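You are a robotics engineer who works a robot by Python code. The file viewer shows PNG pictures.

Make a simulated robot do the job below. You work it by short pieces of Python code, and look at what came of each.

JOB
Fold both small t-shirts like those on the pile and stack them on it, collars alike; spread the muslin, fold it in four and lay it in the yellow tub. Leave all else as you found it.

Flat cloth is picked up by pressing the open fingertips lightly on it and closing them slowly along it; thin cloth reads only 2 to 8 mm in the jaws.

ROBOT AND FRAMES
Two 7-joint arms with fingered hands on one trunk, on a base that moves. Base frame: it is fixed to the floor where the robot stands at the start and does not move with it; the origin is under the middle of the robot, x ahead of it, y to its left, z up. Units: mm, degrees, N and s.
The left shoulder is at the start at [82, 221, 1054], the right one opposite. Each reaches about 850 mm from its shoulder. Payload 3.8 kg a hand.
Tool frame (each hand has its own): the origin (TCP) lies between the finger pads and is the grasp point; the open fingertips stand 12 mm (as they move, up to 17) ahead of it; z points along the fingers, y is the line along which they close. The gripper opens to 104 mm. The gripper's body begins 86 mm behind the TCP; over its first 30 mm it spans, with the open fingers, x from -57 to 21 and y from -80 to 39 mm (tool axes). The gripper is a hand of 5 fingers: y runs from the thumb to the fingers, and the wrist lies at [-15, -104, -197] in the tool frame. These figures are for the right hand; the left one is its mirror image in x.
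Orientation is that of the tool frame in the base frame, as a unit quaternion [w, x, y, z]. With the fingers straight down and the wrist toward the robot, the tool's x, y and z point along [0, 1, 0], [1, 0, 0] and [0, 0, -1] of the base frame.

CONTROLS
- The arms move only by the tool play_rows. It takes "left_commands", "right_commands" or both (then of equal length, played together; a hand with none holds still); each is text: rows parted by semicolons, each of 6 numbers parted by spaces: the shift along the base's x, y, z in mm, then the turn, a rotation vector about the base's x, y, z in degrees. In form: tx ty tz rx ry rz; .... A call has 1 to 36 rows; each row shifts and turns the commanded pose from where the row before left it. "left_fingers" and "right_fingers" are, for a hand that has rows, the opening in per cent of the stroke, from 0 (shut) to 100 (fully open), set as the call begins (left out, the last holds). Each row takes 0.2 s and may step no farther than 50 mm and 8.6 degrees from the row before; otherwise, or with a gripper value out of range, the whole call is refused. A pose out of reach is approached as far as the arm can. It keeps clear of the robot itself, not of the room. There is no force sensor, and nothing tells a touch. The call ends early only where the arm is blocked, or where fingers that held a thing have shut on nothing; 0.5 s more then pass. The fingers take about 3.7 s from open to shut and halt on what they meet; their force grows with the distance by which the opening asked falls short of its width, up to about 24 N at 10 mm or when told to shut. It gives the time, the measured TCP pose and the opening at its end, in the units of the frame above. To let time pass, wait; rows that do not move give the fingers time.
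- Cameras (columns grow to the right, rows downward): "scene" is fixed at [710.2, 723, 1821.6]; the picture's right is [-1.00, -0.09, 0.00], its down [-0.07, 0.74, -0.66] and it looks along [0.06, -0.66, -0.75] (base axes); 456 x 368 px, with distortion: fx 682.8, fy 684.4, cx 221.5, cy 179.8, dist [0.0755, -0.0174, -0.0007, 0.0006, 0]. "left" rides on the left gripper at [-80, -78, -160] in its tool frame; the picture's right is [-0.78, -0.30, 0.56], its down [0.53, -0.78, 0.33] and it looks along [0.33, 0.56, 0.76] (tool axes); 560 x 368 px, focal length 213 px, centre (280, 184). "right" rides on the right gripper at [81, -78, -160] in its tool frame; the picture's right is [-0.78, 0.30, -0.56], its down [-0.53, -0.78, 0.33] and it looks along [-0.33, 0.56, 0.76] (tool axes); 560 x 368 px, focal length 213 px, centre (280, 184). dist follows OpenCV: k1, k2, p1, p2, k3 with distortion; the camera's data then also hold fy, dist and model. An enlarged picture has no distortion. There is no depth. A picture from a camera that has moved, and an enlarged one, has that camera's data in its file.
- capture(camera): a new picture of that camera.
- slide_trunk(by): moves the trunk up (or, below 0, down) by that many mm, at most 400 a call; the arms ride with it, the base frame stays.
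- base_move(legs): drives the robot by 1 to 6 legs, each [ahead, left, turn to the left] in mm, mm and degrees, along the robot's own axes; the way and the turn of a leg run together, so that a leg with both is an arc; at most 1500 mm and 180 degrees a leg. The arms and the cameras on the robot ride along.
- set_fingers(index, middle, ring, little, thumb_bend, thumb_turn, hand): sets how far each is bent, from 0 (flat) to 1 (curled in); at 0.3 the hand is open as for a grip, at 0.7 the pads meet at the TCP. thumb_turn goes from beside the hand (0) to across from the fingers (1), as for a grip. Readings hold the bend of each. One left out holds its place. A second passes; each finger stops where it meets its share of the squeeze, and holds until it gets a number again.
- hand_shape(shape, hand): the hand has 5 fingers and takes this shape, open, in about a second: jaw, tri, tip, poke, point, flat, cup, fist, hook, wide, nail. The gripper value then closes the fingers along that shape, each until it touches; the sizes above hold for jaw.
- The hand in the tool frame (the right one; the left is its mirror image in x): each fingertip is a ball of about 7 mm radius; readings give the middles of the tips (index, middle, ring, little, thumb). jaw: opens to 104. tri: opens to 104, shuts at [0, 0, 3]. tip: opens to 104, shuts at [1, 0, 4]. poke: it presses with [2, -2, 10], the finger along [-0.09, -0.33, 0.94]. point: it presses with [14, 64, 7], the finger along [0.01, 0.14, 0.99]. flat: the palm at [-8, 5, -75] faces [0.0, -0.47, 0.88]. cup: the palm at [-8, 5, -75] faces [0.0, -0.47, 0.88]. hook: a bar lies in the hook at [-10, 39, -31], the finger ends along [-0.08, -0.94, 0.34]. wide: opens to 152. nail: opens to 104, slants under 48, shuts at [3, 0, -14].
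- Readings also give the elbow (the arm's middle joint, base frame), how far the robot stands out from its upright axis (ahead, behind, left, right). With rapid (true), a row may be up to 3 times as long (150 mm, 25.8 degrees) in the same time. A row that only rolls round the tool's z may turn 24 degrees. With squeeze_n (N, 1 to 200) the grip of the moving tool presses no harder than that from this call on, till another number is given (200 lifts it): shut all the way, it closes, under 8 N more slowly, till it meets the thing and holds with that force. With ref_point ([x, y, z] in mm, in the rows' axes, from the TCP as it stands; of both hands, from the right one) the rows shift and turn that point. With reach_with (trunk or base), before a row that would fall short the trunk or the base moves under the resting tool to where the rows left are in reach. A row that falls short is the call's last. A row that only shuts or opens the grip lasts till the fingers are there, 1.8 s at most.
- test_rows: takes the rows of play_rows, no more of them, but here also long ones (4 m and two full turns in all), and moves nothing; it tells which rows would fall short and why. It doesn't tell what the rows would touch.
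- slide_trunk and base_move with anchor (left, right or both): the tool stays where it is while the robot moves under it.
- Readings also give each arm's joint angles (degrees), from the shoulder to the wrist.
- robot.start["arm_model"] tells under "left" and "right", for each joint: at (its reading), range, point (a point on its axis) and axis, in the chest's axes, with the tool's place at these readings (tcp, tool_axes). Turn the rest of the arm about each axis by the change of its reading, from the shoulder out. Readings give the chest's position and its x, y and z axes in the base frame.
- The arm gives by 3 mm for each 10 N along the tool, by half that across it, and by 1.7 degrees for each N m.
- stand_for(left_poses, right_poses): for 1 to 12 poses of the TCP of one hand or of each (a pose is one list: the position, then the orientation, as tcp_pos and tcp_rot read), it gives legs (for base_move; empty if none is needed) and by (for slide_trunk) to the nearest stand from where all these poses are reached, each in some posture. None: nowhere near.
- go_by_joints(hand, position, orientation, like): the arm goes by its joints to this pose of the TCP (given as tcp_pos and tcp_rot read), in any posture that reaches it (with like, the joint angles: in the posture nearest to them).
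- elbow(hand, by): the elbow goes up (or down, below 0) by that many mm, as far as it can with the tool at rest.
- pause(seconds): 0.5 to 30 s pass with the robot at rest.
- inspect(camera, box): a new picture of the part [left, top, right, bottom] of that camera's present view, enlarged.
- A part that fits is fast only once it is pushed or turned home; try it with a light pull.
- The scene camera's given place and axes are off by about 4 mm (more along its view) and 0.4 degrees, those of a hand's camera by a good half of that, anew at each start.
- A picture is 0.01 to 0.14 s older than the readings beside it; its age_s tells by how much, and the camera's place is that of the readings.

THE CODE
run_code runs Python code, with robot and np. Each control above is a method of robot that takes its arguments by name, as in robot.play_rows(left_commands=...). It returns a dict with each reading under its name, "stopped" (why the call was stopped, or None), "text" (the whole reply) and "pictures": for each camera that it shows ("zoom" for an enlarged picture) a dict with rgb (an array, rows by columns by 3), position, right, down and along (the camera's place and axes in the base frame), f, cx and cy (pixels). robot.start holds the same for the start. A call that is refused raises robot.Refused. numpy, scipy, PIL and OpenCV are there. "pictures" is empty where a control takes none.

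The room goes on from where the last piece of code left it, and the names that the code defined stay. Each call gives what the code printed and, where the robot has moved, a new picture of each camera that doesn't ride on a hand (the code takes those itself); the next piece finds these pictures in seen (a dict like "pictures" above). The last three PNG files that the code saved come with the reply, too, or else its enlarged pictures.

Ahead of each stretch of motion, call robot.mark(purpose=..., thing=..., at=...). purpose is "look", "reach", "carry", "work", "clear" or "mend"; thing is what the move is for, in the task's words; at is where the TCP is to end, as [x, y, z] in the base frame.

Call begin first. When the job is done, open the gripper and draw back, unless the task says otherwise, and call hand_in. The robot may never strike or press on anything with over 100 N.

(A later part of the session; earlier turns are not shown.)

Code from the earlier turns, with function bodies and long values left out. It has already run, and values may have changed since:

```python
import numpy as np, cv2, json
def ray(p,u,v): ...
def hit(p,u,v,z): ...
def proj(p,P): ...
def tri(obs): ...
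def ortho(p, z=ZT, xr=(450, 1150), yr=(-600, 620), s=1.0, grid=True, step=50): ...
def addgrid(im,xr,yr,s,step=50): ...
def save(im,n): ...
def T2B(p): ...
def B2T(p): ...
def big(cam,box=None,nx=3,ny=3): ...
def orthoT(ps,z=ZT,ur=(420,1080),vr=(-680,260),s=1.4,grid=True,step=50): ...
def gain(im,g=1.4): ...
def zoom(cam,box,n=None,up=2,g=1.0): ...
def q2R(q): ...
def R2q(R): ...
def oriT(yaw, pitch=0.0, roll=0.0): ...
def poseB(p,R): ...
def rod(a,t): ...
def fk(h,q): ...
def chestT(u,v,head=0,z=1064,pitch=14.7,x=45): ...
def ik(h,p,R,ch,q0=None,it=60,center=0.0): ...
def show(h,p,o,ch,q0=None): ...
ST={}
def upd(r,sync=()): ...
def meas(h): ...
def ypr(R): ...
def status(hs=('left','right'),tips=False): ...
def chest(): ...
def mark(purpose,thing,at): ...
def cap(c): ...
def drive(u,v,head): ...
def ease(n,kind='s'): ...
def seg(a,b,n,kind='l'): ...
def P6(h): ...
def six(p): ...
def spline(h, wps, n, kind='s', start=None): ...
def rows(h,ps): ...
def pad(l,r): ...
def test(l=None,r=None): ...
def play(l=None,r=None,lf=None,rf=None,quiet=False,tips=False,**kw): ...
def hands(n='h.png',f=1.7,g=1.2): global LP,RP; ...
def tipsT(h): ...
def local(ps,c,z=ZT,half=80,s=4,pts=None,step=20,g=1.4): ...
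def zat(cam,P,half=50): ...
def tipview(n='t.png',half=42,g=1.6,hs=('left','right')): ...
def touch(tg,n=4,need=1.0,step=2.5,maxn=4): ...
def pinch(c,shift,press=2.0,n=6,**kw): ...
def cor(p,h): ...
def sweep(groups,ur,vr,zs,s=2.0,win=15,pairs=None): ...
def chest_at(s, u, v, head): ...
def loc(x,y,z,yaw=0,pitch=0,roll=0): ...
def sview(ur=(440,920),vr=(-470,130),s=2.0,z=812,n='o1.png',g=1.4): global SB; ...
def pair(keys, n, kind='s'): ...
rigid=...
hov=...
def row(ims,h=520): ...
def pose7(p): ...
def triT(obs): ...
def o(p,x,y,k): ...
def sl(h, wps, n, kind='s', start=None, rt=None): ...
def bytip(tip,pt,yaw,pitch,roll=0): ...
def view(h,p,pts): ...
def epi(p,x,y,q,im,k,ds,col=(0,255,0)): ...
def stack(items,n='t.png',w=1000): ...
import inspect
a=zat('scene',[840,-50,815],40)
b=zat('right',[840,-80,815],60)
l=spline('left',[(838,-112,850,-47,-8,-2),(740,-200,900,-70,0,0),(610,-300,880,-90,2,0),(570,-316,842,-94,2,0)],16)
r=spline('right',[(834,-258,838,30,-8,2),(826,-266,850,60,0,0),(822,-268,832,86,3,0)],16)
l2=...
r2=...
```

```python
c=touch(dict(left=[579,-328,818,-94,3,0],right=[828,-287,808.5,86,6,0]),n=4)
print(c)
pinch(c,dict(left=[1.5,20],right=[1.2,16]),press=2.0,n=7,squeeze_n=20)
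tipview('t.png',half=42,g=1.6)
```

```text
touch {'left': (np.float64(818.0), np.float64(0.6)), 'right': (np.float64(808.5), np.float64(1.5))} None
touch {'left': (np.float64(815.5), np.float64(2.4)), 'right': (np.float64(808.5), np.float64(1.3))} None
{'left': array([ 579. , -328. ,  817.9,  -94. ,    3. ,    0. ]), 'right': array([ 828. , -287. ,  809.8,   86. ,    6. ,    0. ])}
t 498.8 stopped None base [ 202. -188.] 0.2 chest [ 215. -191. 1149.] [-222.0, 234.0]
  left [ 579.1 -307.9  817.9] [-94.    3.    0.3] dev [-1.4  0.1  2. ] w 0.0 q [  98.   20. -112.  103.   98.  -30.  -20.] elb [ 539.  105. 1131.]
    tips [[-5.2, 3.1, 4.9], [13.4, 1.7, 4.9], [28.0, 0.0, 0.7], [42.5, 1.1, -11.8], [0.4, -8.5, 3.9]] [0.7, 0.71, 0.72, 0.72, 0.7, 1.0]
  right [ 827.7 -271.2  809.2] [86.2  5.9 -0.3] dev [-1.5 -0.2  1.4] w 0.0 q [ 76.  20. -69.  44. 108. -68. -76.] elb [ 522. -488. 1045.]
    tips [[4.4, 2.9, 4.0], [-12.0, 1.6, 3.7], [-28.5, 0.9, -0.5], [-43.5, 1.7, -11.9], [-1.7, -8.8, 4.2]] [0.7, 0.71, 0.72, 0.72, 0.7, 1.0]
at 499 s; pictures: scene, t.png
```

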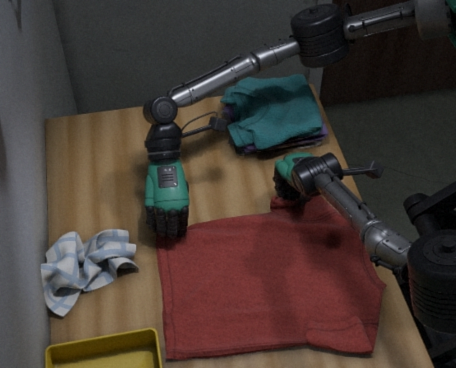

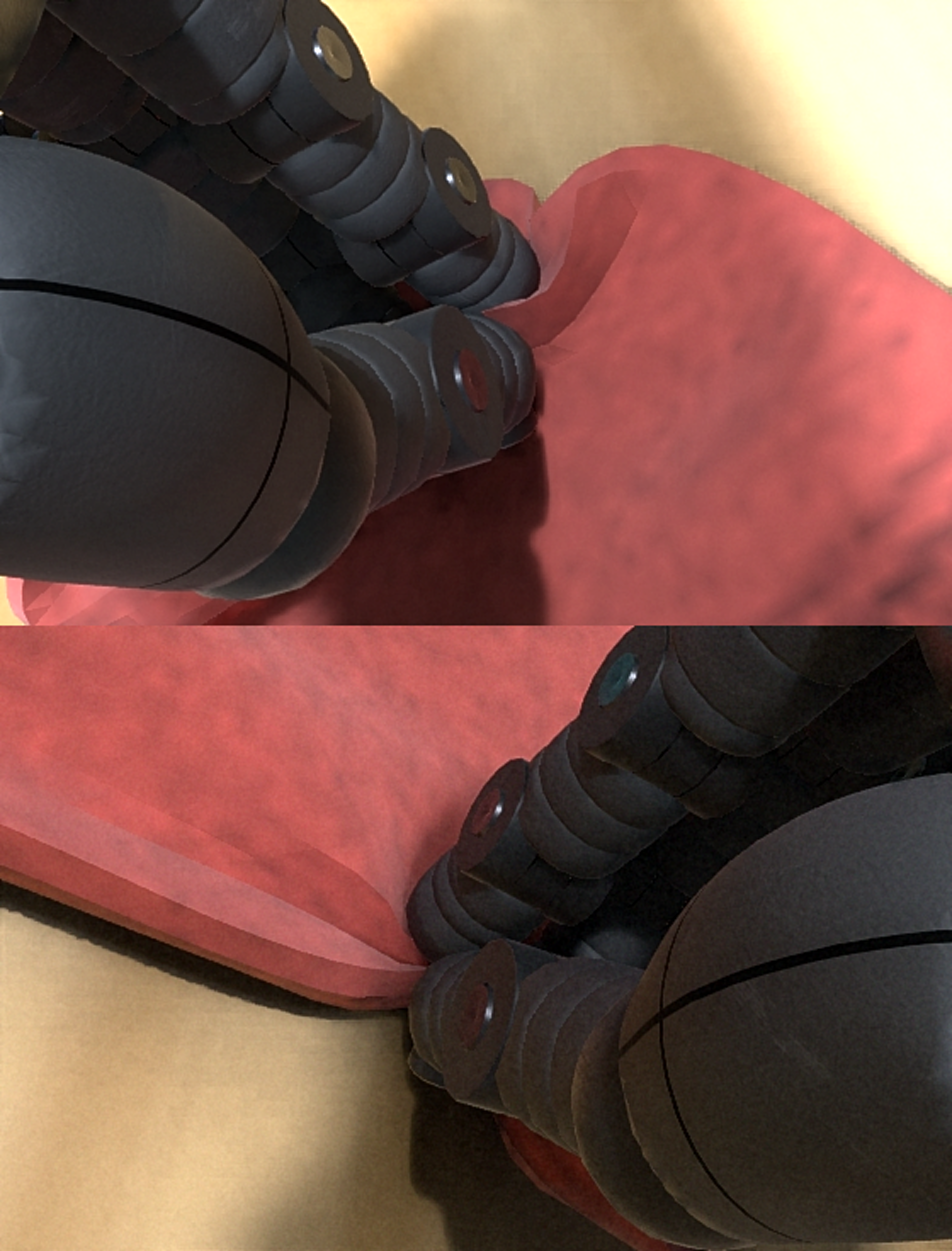

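```python
l=spline('left',[(581,-300,840,-94,2,0),(583,-272,870,-94,0,0),(585,-231,883,-94,-2,0),(588,-188,864,-94,-4,0),(590,-162,836,-94,-5,0)],16)
r=spline('right',[(829.5,-267,820,86,6,0),(830,-258,830,86,6,0),(831,-246,835,86,6,0),(832,-230,830,86,6,0),(833,-219,821,86,6,0)],16)
t=test(l,r)
if t['text'].startswith('every'):
    mark('work','red t-shirt: fold the right side in',[590,-162,836])
    play(l[:9],r[:9])
    hands('h.png')
```

```text
left 16 max step 15.9 mm 0.7 deg
right 16 max step 5.7 mm 0.0 deg
every row is in reach
left fingertips at the last pose, as now bent (base frame): [[606.0, 1.0, 832.0], [623.0, 6.0, 831.0], [638.0, 11.0, 835.0], [653.0, 12.0, 848.0], [610.0, 13.0, 833.0]]
right fingertips at the last pose, as now bent (base frame): [[856.0, 18.0, 818.0], [872.0, 20.0, 817.0], [888.0, 22.0, 821.0], [902.0, 25.0, 834.0], [863.0, 9.0, 817.0]]
t 501.2 stopped None base [ 202. -188.] 0.2 chest [ 216. -191. 1149.] [-222.0, 234.0]
  left [ 583.5 -226.8  882.9] [-94.1  -2.1  -0.1] dev [-1.7  1.3  0. ] w 0.0 q [ 107.   34. -109.  114.  105.  -41.  -24.] elb [ 511.  171. 1174.]
  right [ 829.6 -244.6  835.6] [86.2  6.  -0.3] dev [-1.5  0.1  0.6] w 0.0 q [ 78.  19. -69.  46. 107. -68. -71.] elb [ 527. -481. 1054.]
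at 501 s; pictures: scene, h.png
```

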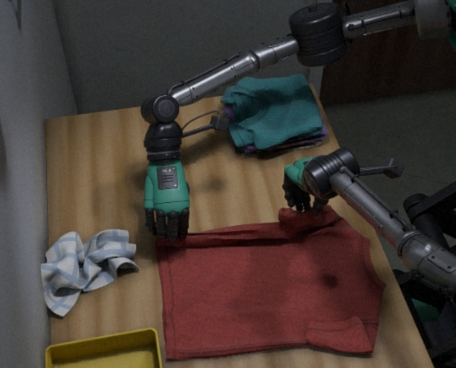

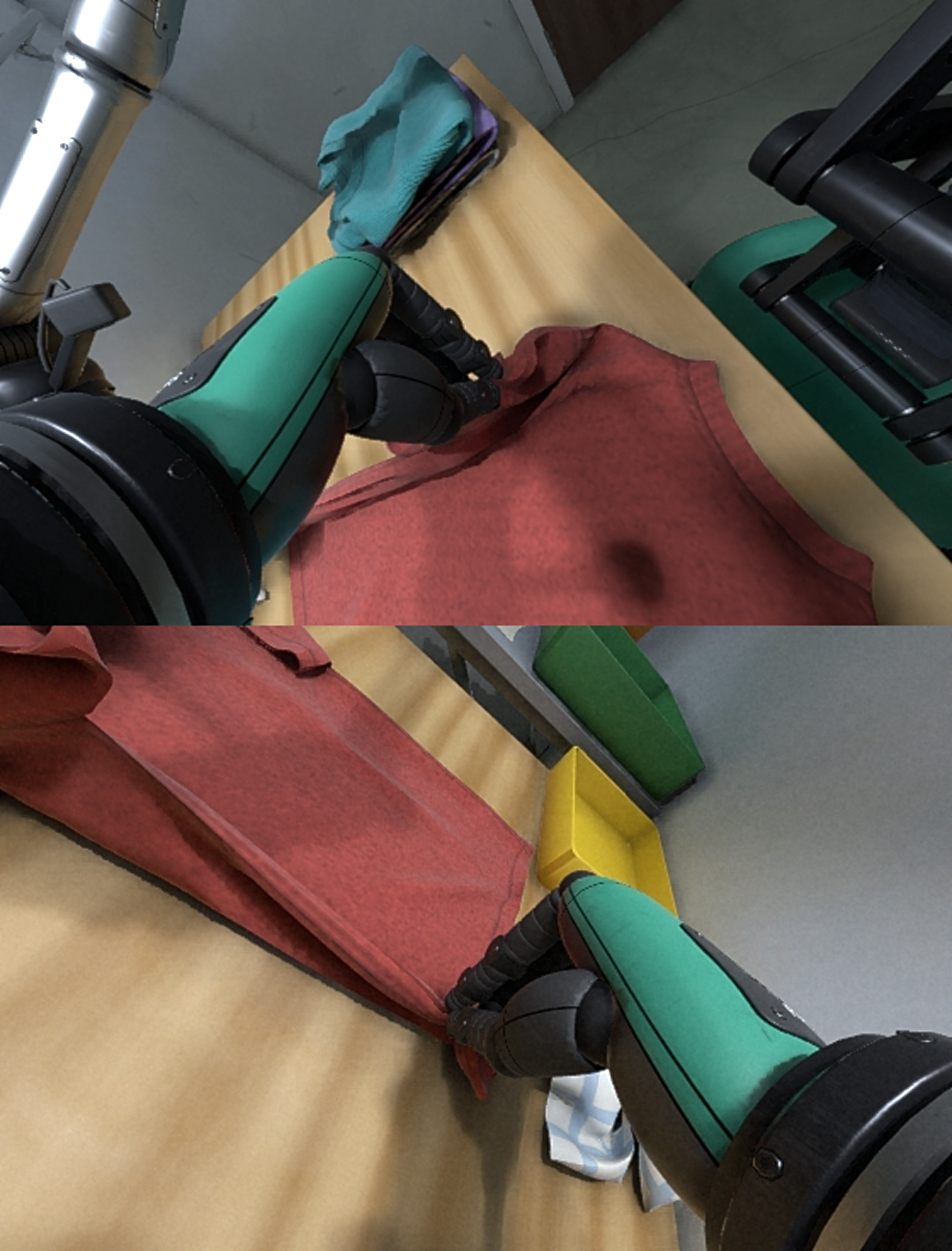

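```python
play(l[9:],r[9:])
hands('h.png')
sview(ur=(440,940),vr=(-440,120),s=1.8,n='o2.png')
```

```text
t 503.3 stopped None base [ 202. -188.] 0.2 chest [ 216. -191. 1150.] [-222.0, 234.0]
  left [ 588.8 -161.7  836.2] [-94.1  -4.8   0. ] dev [-1.2  0.3  0.2] w 0.0 q [ 104.   43. -114.  115.  103.  -41.  -32.] elb [ 487.  209. 1155.]
  right [ 832.2 -218.9  821.6] [86.2  6.  -0.3] dev [-0.8  0.1  0.6] w 0.0 q [ 78.  14. -69.  40. 106. -67. -73.] elb [ 531. -454. 1051.]
at 503 s; pictures: scene, h.png, o2.png
```

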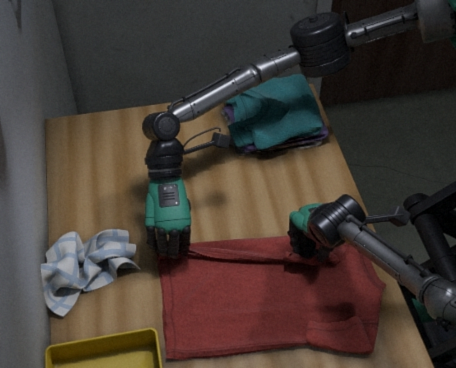

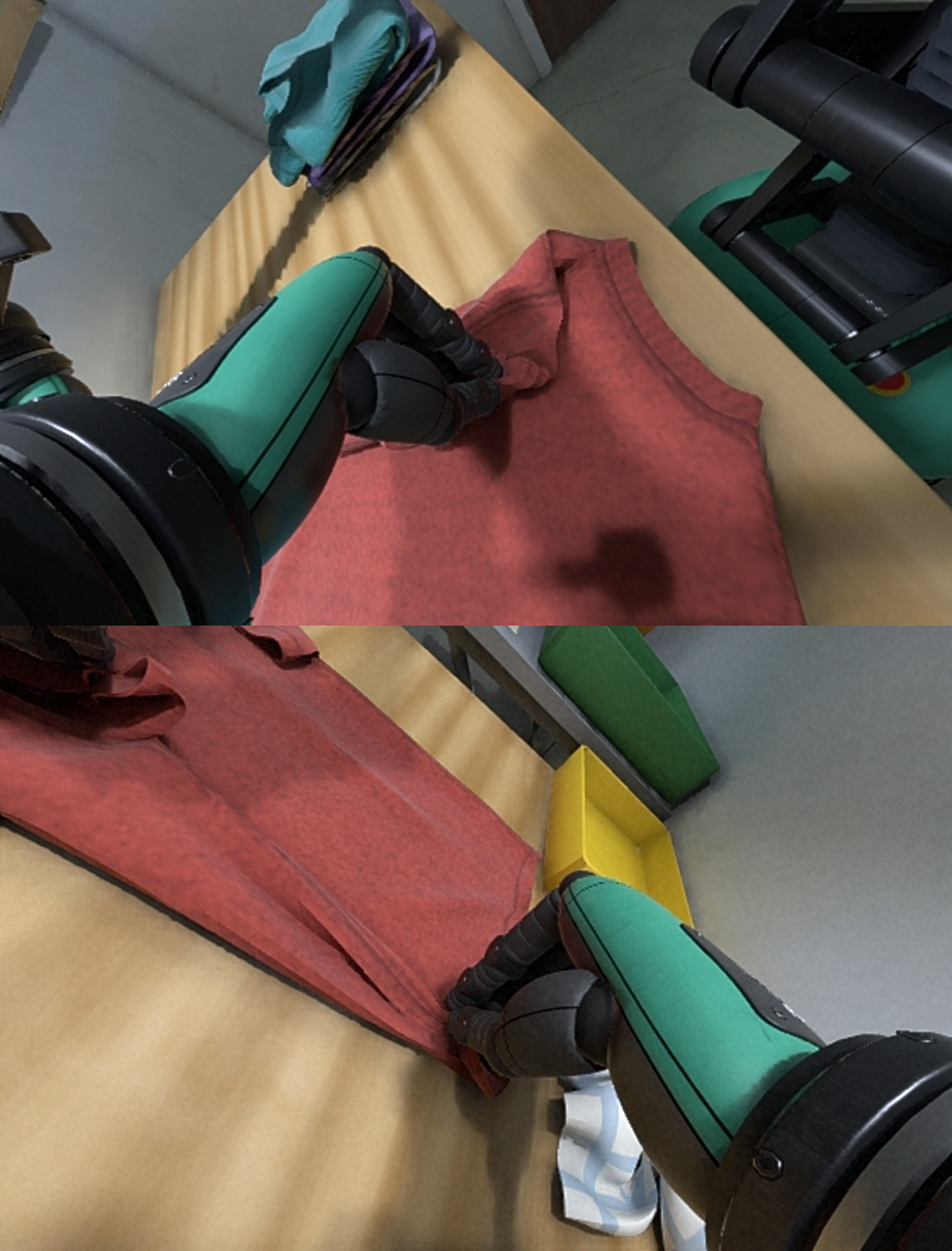

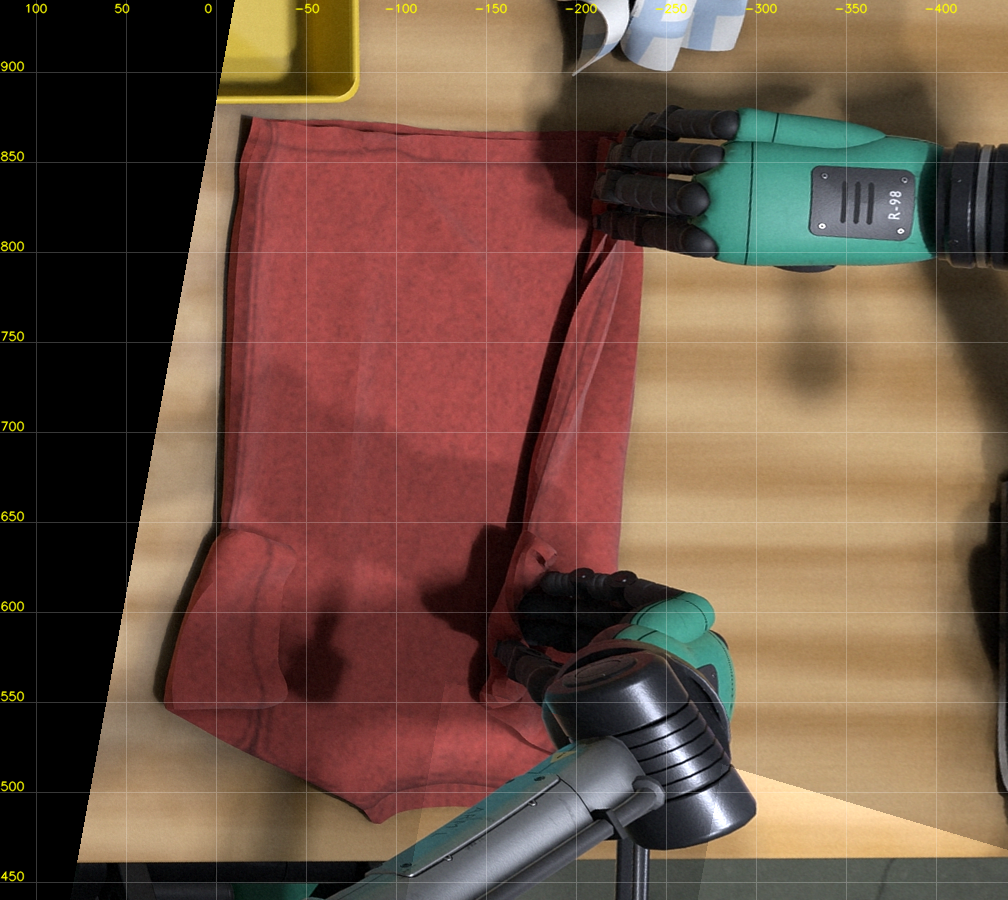

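```python
mark('clear','red t-shirt: right flap',[588,-180,852])
l=seg(P6('left'),(590,-160,838,-94,-6,0),3)+seg((590,-160,838,-94,-6,0),(589,-176,856,-94,-10,0),5,'s')
r=seg(P6('right'),(833,-217,822,86,7,0),3)+seg((833,-217,822,86,7,0),(833,-224,838,86,12,0),5,'s')
play(l,r,lf=34,rf=34)
a=zat('left',[590,-165,820],70); b=zat('right',[835,-215,812],70); stack([(a,1.5),(b,1.5)],'t1.png',900)
a=zat('scene',[590,-165,820],40); b=zat('scene',[820,-215,812],40); stack([(a,1.7),(b,1.7)],'t2.png',800)
a=zat('right',[590,-165,820],60); stack([(a,1.7)],'t3.png',900)
```

```text
t 505.3 stopped None base [ 202. -188.] 0.2 chest [ 216. -191. 1149.] [-222.0, 234.0]
  left [ 587.6 -175.7  856.1] [-94.   -9.7   0.1] dev [-1.4  0.3  0.1] w 34.2 q [ 109.   37. -114.  115.  102.  -45.  -25.] elb [ 502.  185. 1177.]
  right [ 832.2 -224.3  838. ] [86.1 12.1 -0.2] dev [-0.8 -0.3  0. ] w 34.7 q [ 77.  17. -68.  43. 112. -66. -75.] elb [ 526. -472. 1049.]
at 505 s; pictures: scene, t1.png, t2.png, t3.png
```

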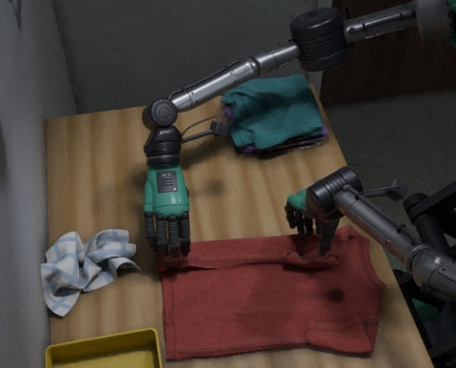

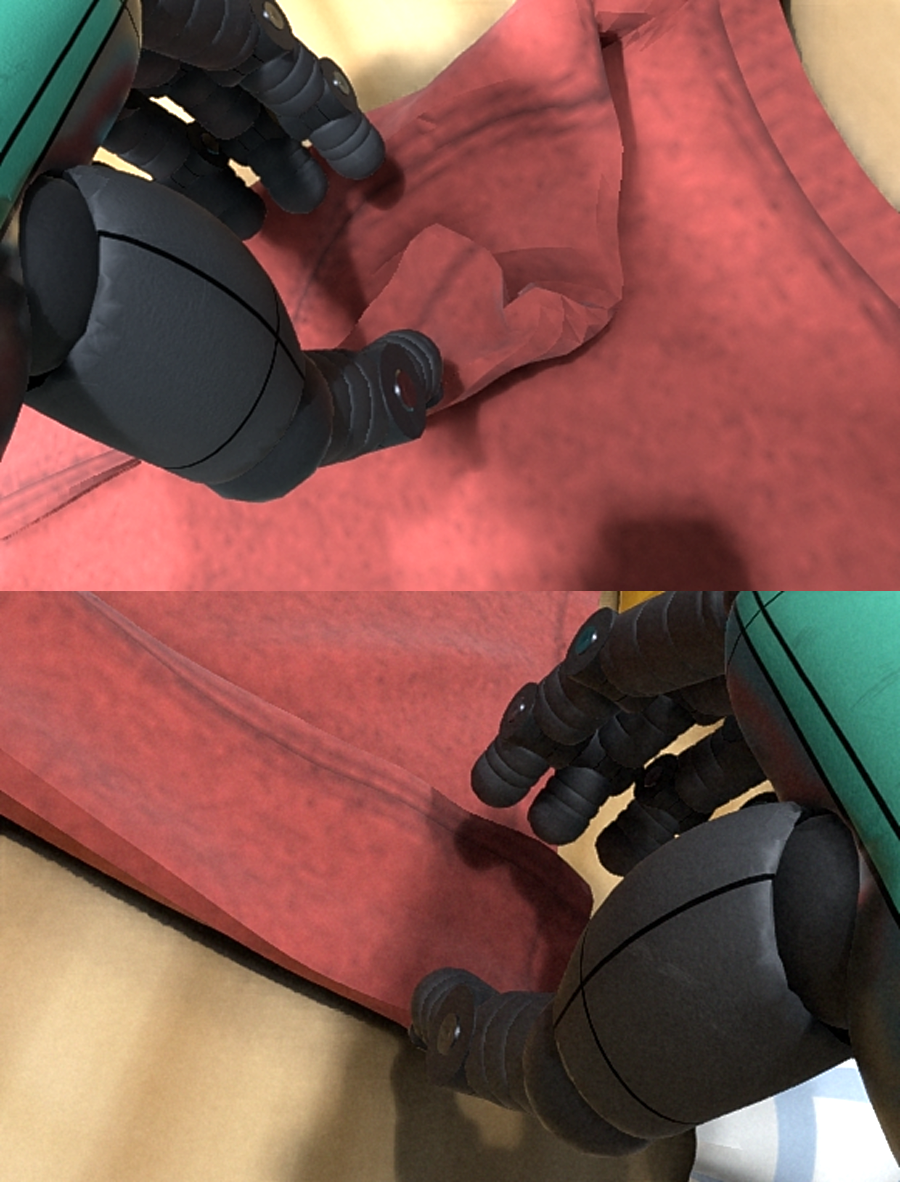

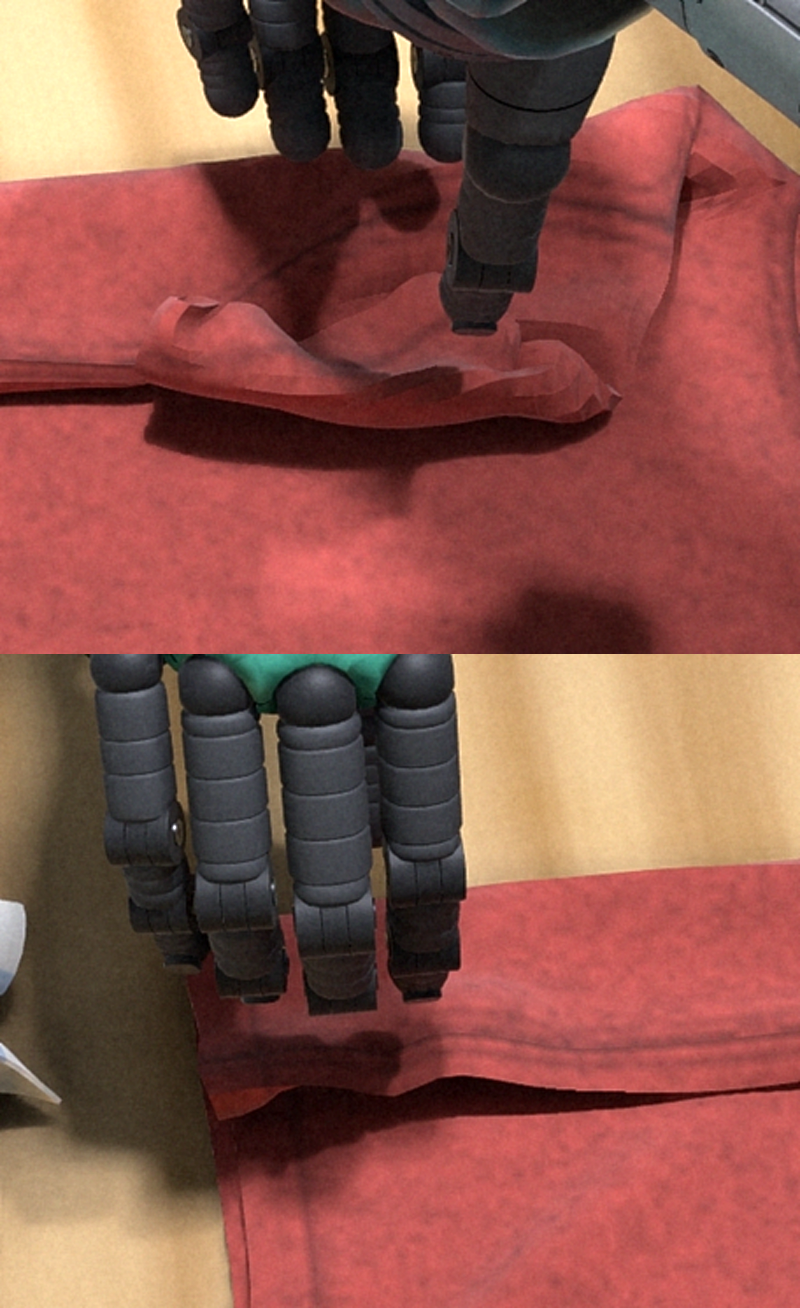

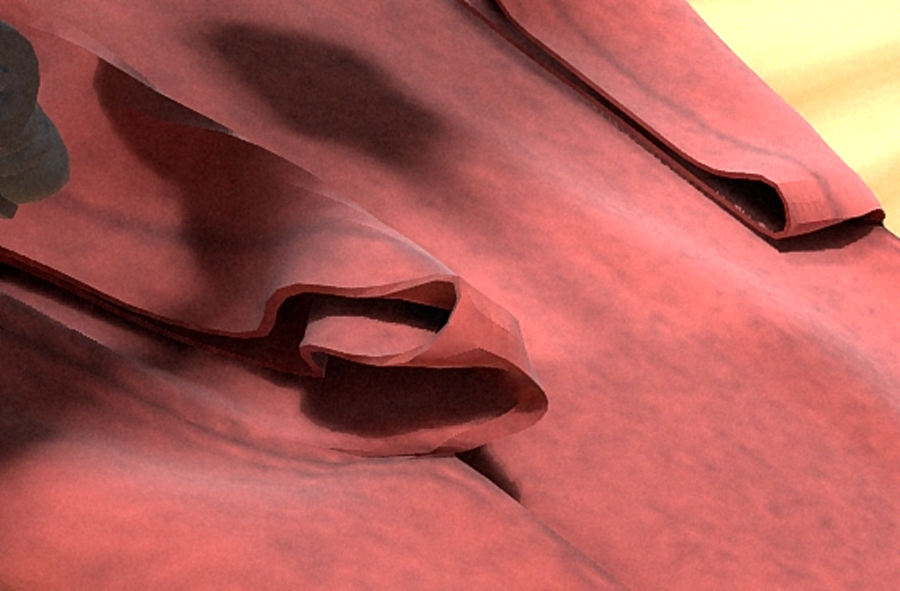

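```python
hands('h.png')
l=spline('left',[(585,-188,845,-94,-13,0),(585,-183,831,-94,-14,0)],4)
l+=seg(l[-1],(592,-70,828,-94,-14,0),8,'s')
lb=seg(l[-1],(596,0,826,-90,-14,0),4)+seg((596,0,826,-90,-14,0),(600,125,824,-80,-14,0),6)
t=test(l+lb,None)
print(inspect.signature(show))
ch=chest()
try:
    for p,o_ in(((592,-70,828),(-94,-14,0)),((596,0,826),(-90,-14,0)),((600,125,824),(-80,-14,0))):
        show('left',p,o_,ch,ST['left_joint angles'])
except Exception as e: print(e)
```

```text
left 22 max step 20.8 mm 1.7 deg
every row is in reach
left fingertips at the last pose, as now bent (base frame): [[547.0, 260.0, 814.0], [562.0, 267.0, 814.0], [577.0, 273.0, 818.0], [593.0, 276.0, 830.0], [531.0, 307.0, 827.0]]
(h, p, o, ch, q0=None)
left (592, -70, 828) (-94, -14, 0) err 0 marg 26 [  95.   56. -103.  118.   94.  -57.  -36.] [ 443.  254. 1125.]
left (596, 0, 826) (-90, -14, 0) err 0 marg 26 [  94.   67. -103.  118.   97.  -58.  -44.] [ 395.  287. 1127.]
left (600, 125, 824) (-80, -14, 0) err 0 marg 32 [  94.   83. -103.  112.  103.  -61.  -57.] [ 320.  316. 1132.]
at 505 s; pictures: scene, h.png
```

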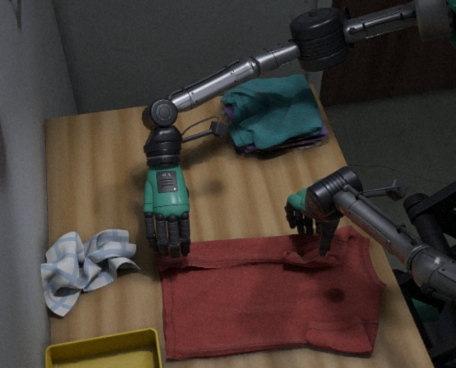

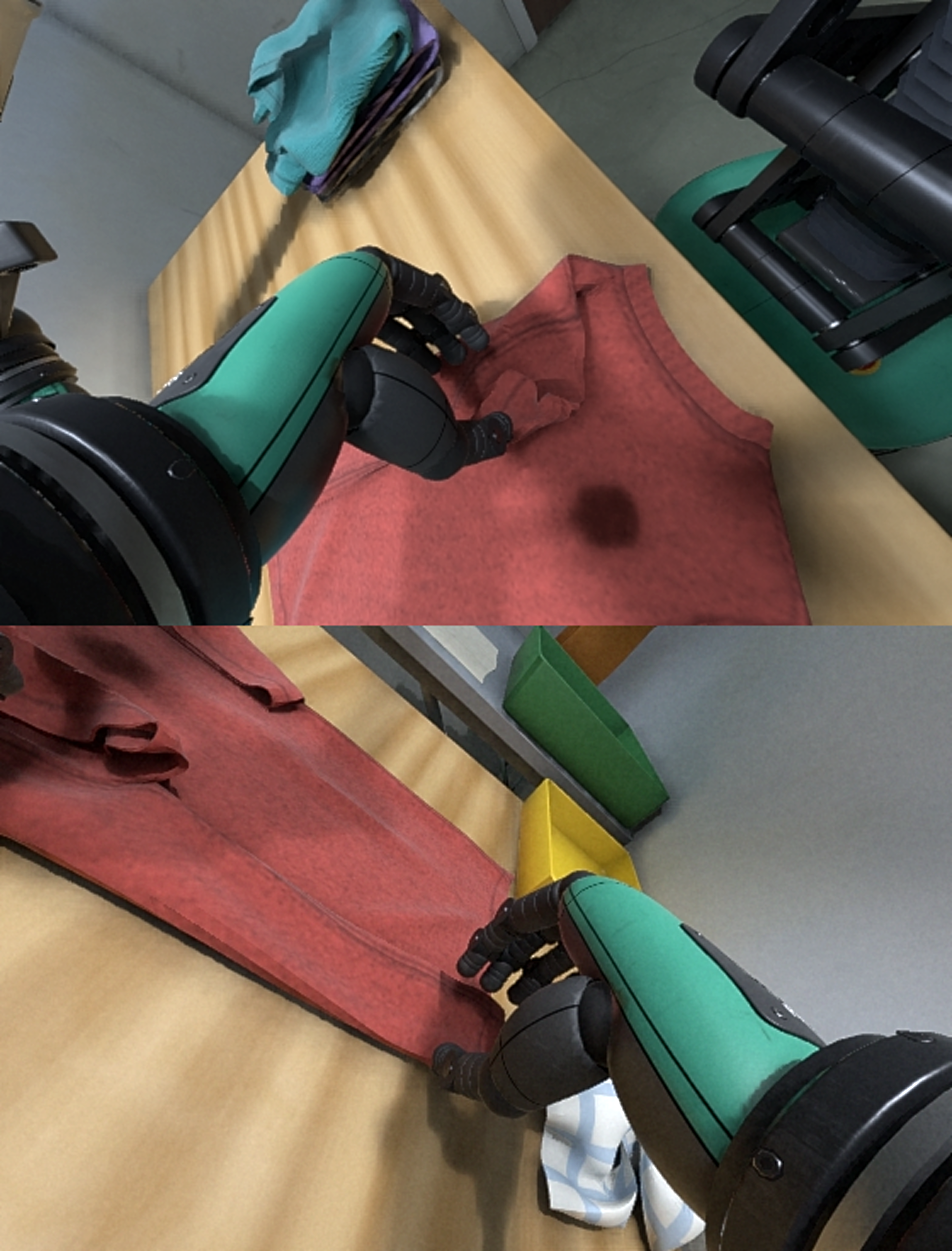

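```python
r=spline('right',[(830,-205,830,86,2,0),(828,-200,818,86,0,0)],12)
mark('work','red t-shirt: stroke the right sleeve flat',[592,-70,828])
play(l,r)
a=zat('left',[590,-110,815],80); b=zat('right',[590,-110,815],70); stack([(a,1.5),(b,1.5)],'t1.png',900)
sview(ur=(440,940),vr=(-440,120),s=1.8,n='o2.png')
```

```text
t 508.1 stopped None base [ 202. -188.] 0.2 chest [ 216. -191. 1149.] [-222.0, 234.0]
  left [590.5 -69.2 828.3] [-94.1 -13.9   0. ] dev [-1.5  0.8  0.3] w 34.2 q [ 109.   52. -120.  118.  101.  -49.  -37.] elb [ 452.  246. 1167.]
  right [ 826.9 -199.5  818.3] [86.1  0.1 -0.1] dev [-1.1  0.5  0.3] w 34.7 q [ 80.  10. -75.  40. 103. -66. -67.] elb [ 535. -436. 1061.]
at 508 s; pictures: scene, t1.png, o2.png
```

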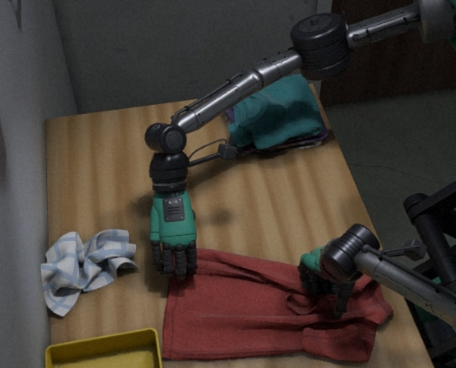

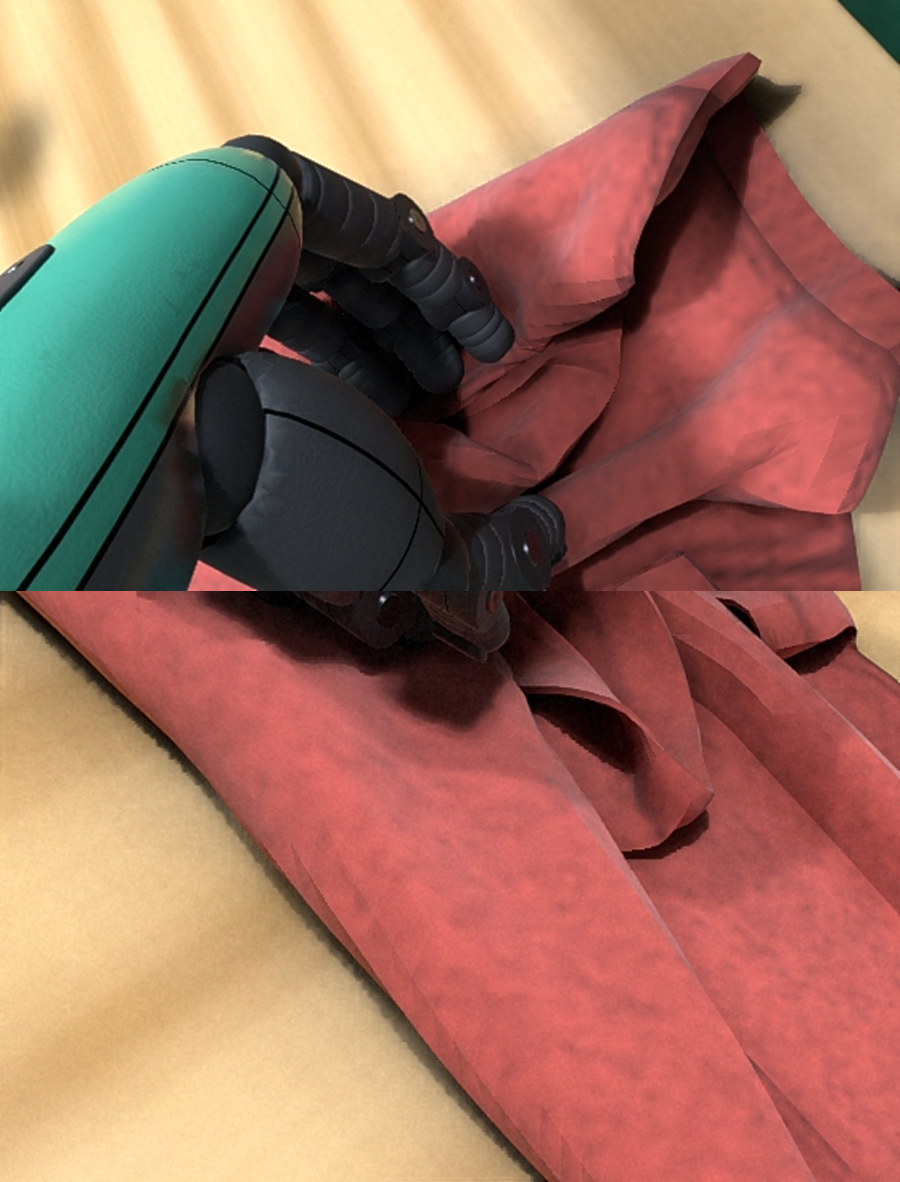

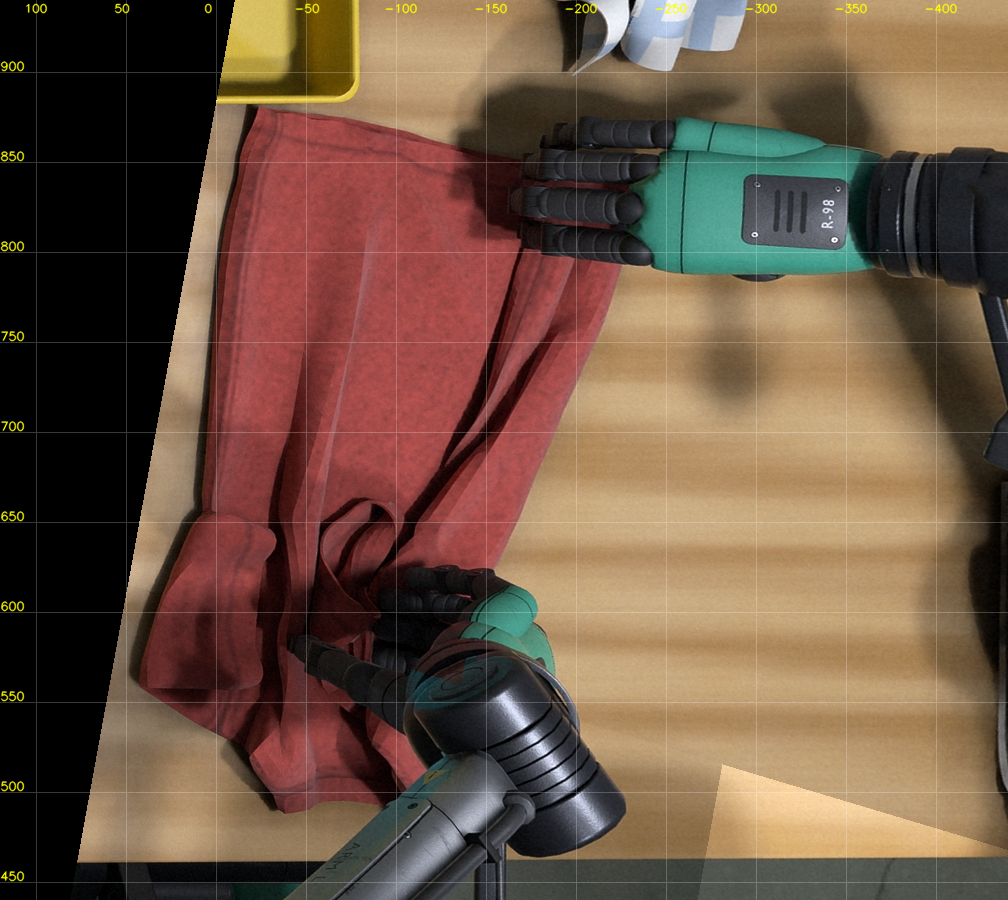

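```python
mark('mend','red t-shirt: draw the dragged flap back',[586,-170,828])
l=seg(P6('left'),(586,-150,828,-94,-14,0),8,'s')
play(l,None)
a=zat('left',[590,-150,815],80); b=zat('right',[590,-150,815],70); stack([(a,1.5),(b,1.5)],'t1.png',900)
sview(ur=(440,940),vr=(-440,120),s=1.8,n='o2.png')
```

```text
t 510.2 stopped None base [ 202. -188.] 0.2 chest [ 216. -191. 1150.] [-222.0, 234.0]
  left [ 584.7 -148.9  828.6] [-94.  -14.1  -0. ] dev [-1.3  1.1  0.6] w 33.9 q [ 108.   38. -118.  115.   98.  -46.  -24.] elb [ 500.  189. 1174.]
at 510 s; pictures: scene, t1.png, o2.png
```

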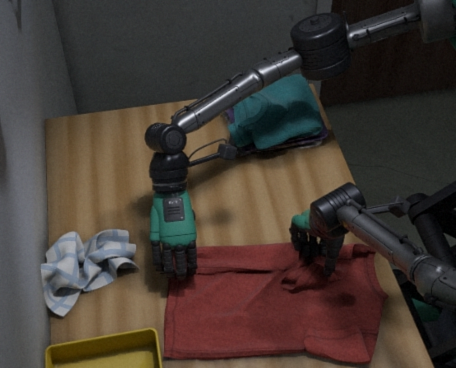

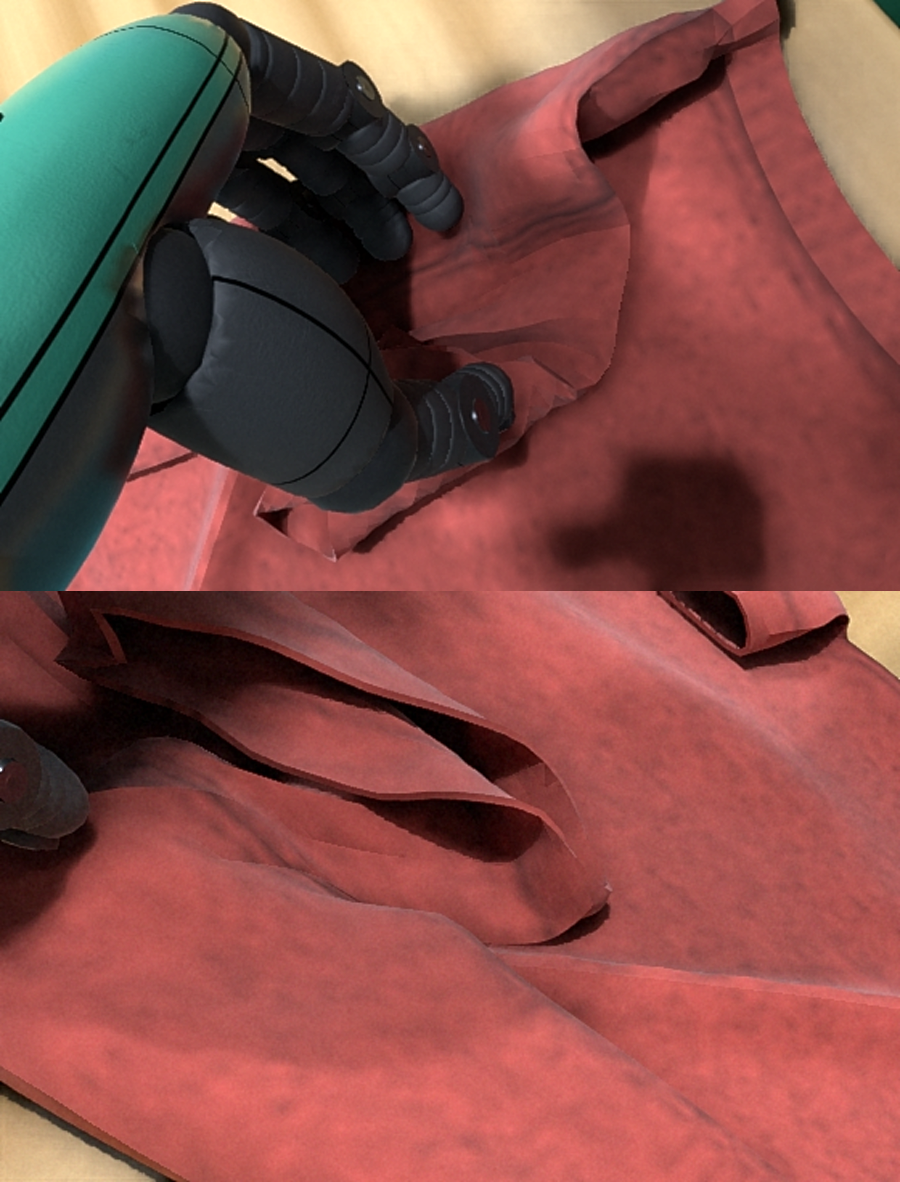

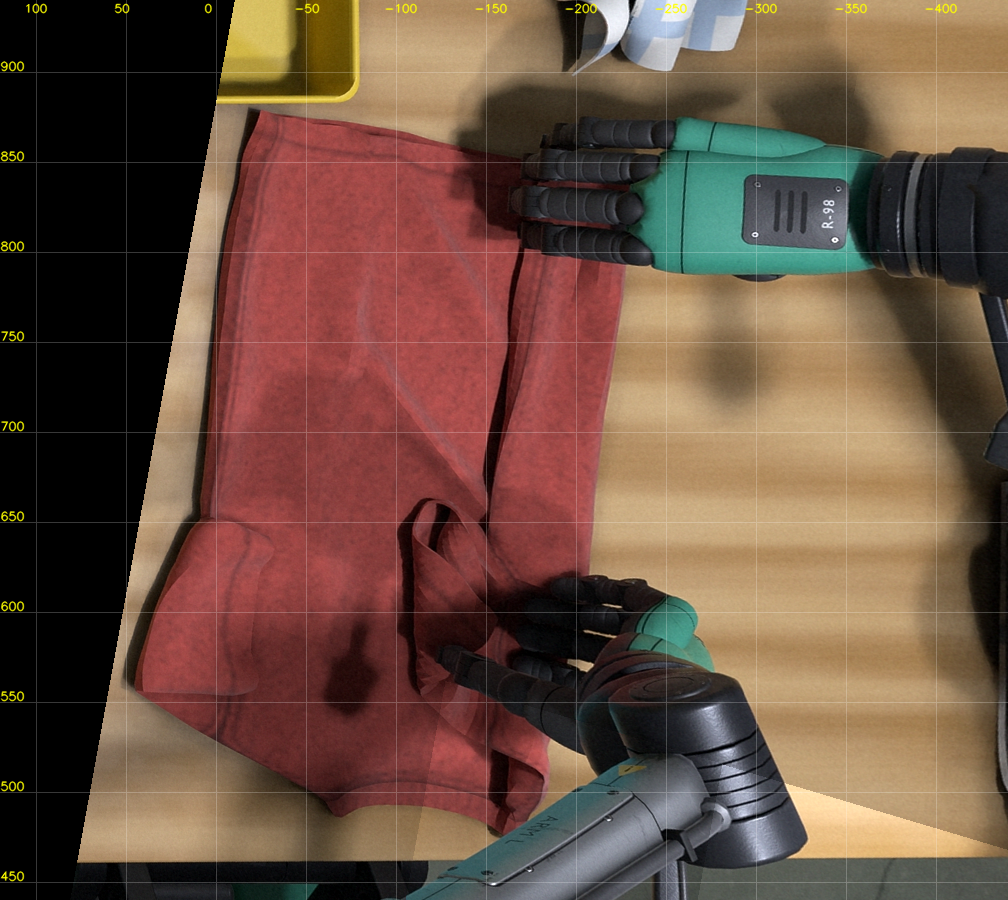

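```python
l=seg(P6('left'),(584,-186,831,-94,-14,0),6,'s')
play(l,None)
a=zat('left',[560,-170,815],90); b=zat('right',[590,-170,815],70); stack([(a,1.5),(b,1.5)],'t1.png',900)
sview(ur=(440,940),vr=(-440,120),s=1.8,n='o2.png')
```

```text
t 511.9 stopped None base [ 202. -188.] 0.2 chest [ 216. -191. 1150.] [-222.0, 234.0]
  left [ 582.9 -185.2  830.7] [-94.  -14.1  -0. ] dev [-1.1  0.8 -0.3] w 33.9 q [ 107.   32. -116.  113.   97.  -46.  -19.] elb [ 517.  160. 1172.]
at 512 s; pictures: scene, t1.png, o2.png
```

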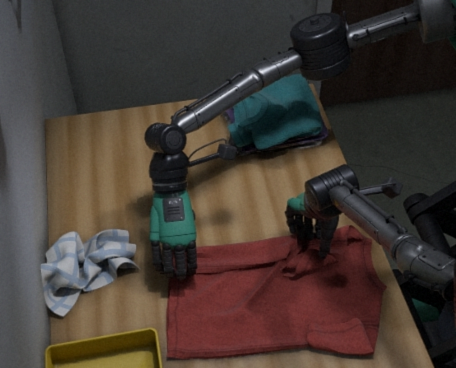

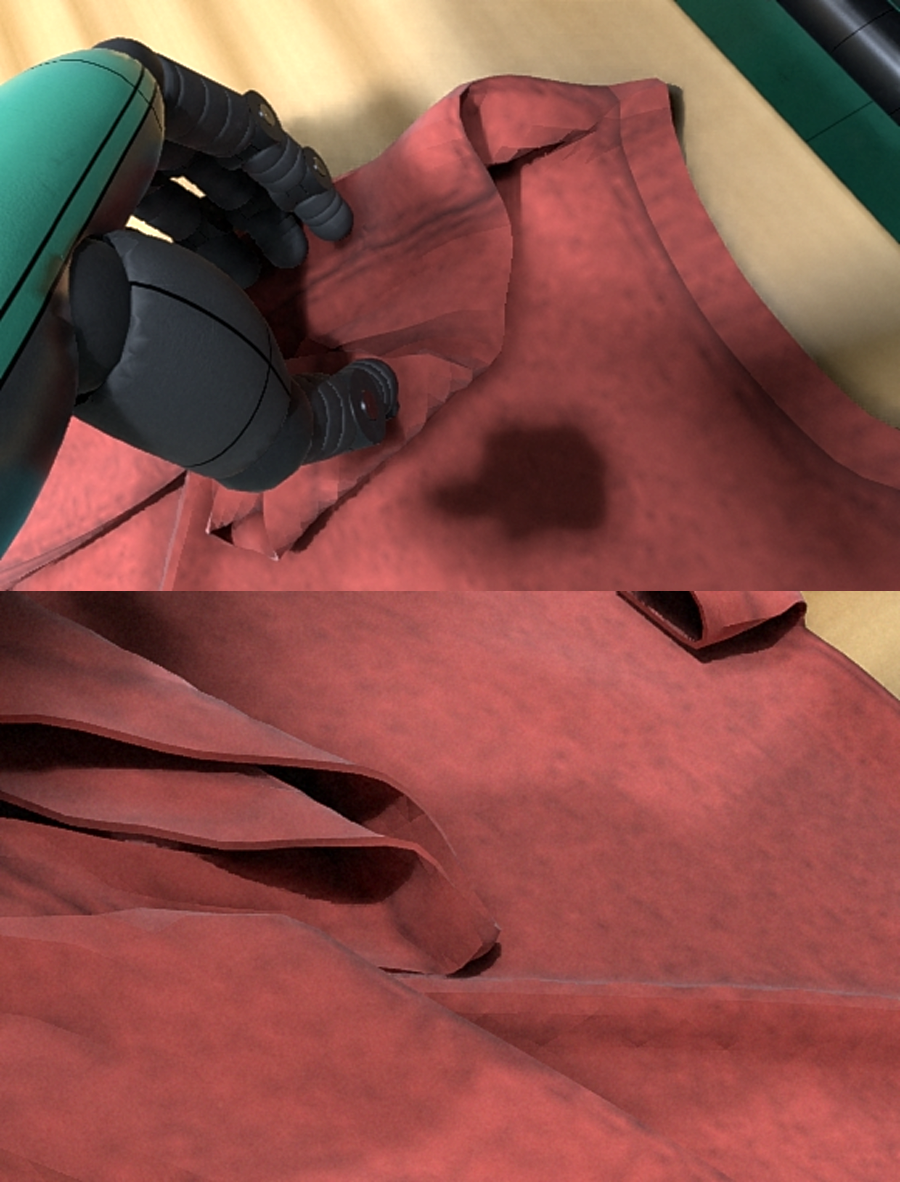

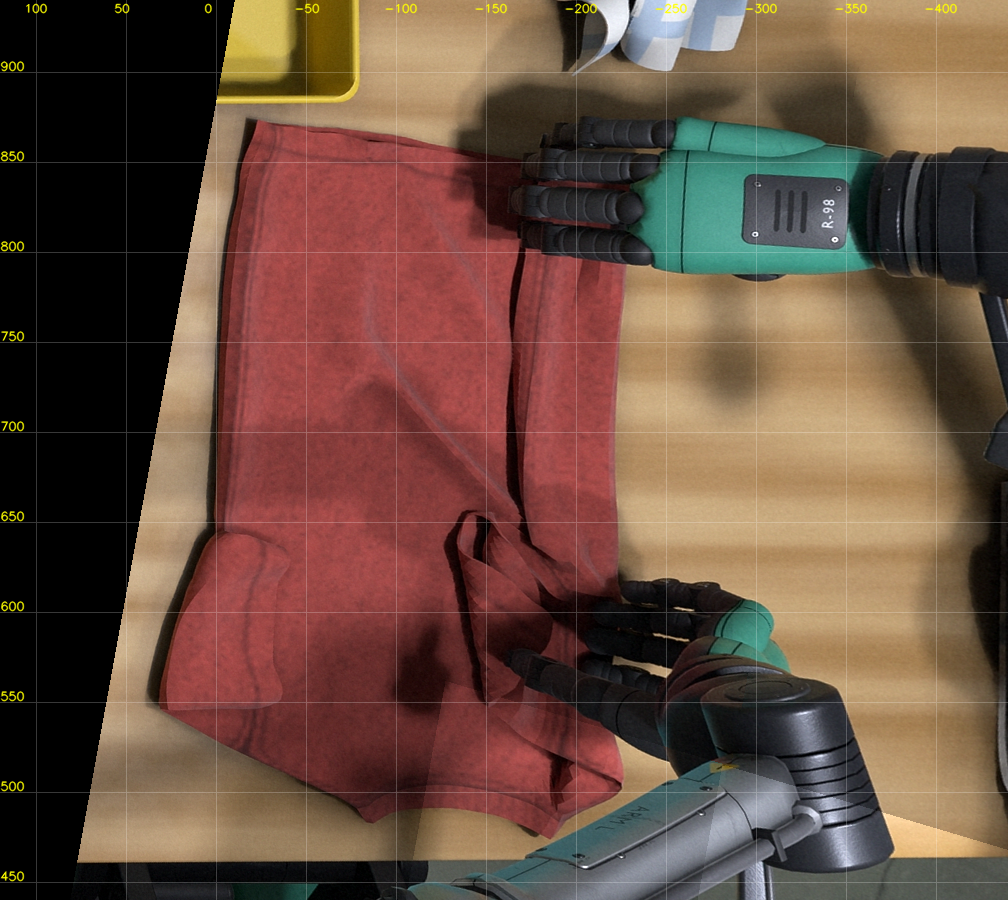

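```python
def rig(p,c0,c1,a,t,extra=(0,0)):
    q=rigid(p,np.array(c0,float),np.array(c1,float),a,t); q[:2]+=t*np.array(extra); return q
pl=six((584,-184,827,-94,-14,0)); pr=six((826,-199,812,86,-2,0))
l0=seg(P6('left'),pl,3,'s'); r0=seg(P6('right'),pr,3,'s')
E=ease(12,'s')
l=[rig(pl,(670,-140),(683,-252),4.5,t_) for t_ in E]; r=[rig(pr,(670,-140),(683,-252),4.5,t_,(7,-7)) for t_ in E]
print(l[-1],r[-1])
t=test(l0+l,r0+r+[six((835,-130,830,88,0,0)),six((835,-130,808,88,0,0))])
if t['text'].startswith('every'):
    mark('work','red t-shirt: slide it clear of the tub and the edge',r[-1][:3])
    play(l0+l,r0+r)
    sview(ur=(440,940),vr=(-500,60),s=1.8,n='o2.png')
    A=zat('left',[600,-265,820],70); B=zat('right',[610,-265,820],60); C=zat('scene',[610,-265,820],36)
    stack([(A,1.5),(B,1.5)],'t1.png',900); stack([(C,1.7)],'t2.png',900)
```

```text
[ 600.71730951 -302.61184492  827.          -89.5         -14.
    0.        ] [ 850.14819071 -305.57850376  812.           90.5          -2.
    0.        ]
left 17 max step 12.4 mm 0.5 deg
right 17 max step 177.1 mm 3.2 deg
right hand would fall short: row 16, 17 (row 16: the arm is stretched; short by 12.0 mm and 0.0 degrees; the last pose is in reach with the trunk moved by -100.0 mm; with reach_with the robot looks for a place from which the rows are in reach)
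left fingertips at the last pose, as now bent (base frame): [[659.0, -151.0, 817.0], [676.0, -147.0, 817.0], [691.0, -143.0, 821.0], [708.0, -144.0, 833.0], [651.0, -103.0, 830.0]]
right fingertips at the last pose, as now bent (base frame): [[826.0, 125.0, 804.0], [842.0, 129.0, 804.0], [859.0, 133.0, 808.0], [873.0, 140.0, 820.0], [844.0, 77.0, 805.0]]
at 512 s; pictures: scene
```

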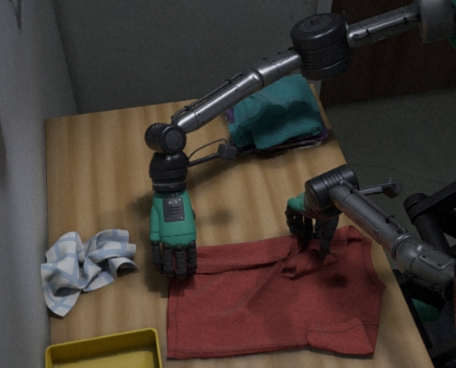

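```python
t=test(l0+l,r0+r)
if t['text'].startswith('every'):
    mark('work','red t-shirt: slide it clear of the tub and the edge',r[-1][:3])
    play(l0+l,r0+r)
    sview(ur=(440,940),vr=(-500,60),s=1.8,n='o2.png')
    A=zat('left',[600,-265,820],70); B=zat('right',[610,-265,820],60); C=zat('scene',[610,-265,820],36)
    stack([(A,1.5),(B,1.5)],'t1.png',900); stack([(C,1.7)],'t2.png',900)
    print(A['rgb'].shape,B['rgb'].shape,C['rgb'].shape)
```

```text
left 15 max step 12.4 mm 0.5 deg
right 15 max step 11.3 mm 0.8 deg
every row is in reach
left fingertips at the last pose, as now bent (base frame): [[659.0, -151.0, 817.0], [676.0, -147.0, 817.0], [691.0, -143.0, 821.0], [708.0, -144.0, 833.0], [651.0, -103.0, 830.0]]
right fingertips at the last pose, as now bent (base frame): [[887.0, -40.0, 807.0], [904.0, -35.0, 807.0], [920.0, -31.0, 811.0], [933.0, -23.0, 823.0], [908.0, -87.0, 810.0]]
t 515.3 stopped None base [ 202. -188.] 0.2 chest [ 216. -191. 1149.] [-222.0, 234.0]
  left [ 598.7 -302.6  826.9] [-89.6 -13.7   0.1] dev [-2.   0.1 -0.1] w 34.7 q [ 104.   10. -112.   95.   97.  -45.   -8.] elb [ 547.   53. 1162.]
  right [ 848.8 -305.   811.8] [90.4 -1.8  0. ] dev [-1.3  0.5 -0.2] w 34.7 q [ 84.   6. -70.  13. 105. -78. -90.] elb [ 542. -414. 1080.]
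(368, 560, 3) (368, 560, 3) (373, 456, 3)
at 515 s; pictures: scene, o2.png, t1.png, t2.png
```

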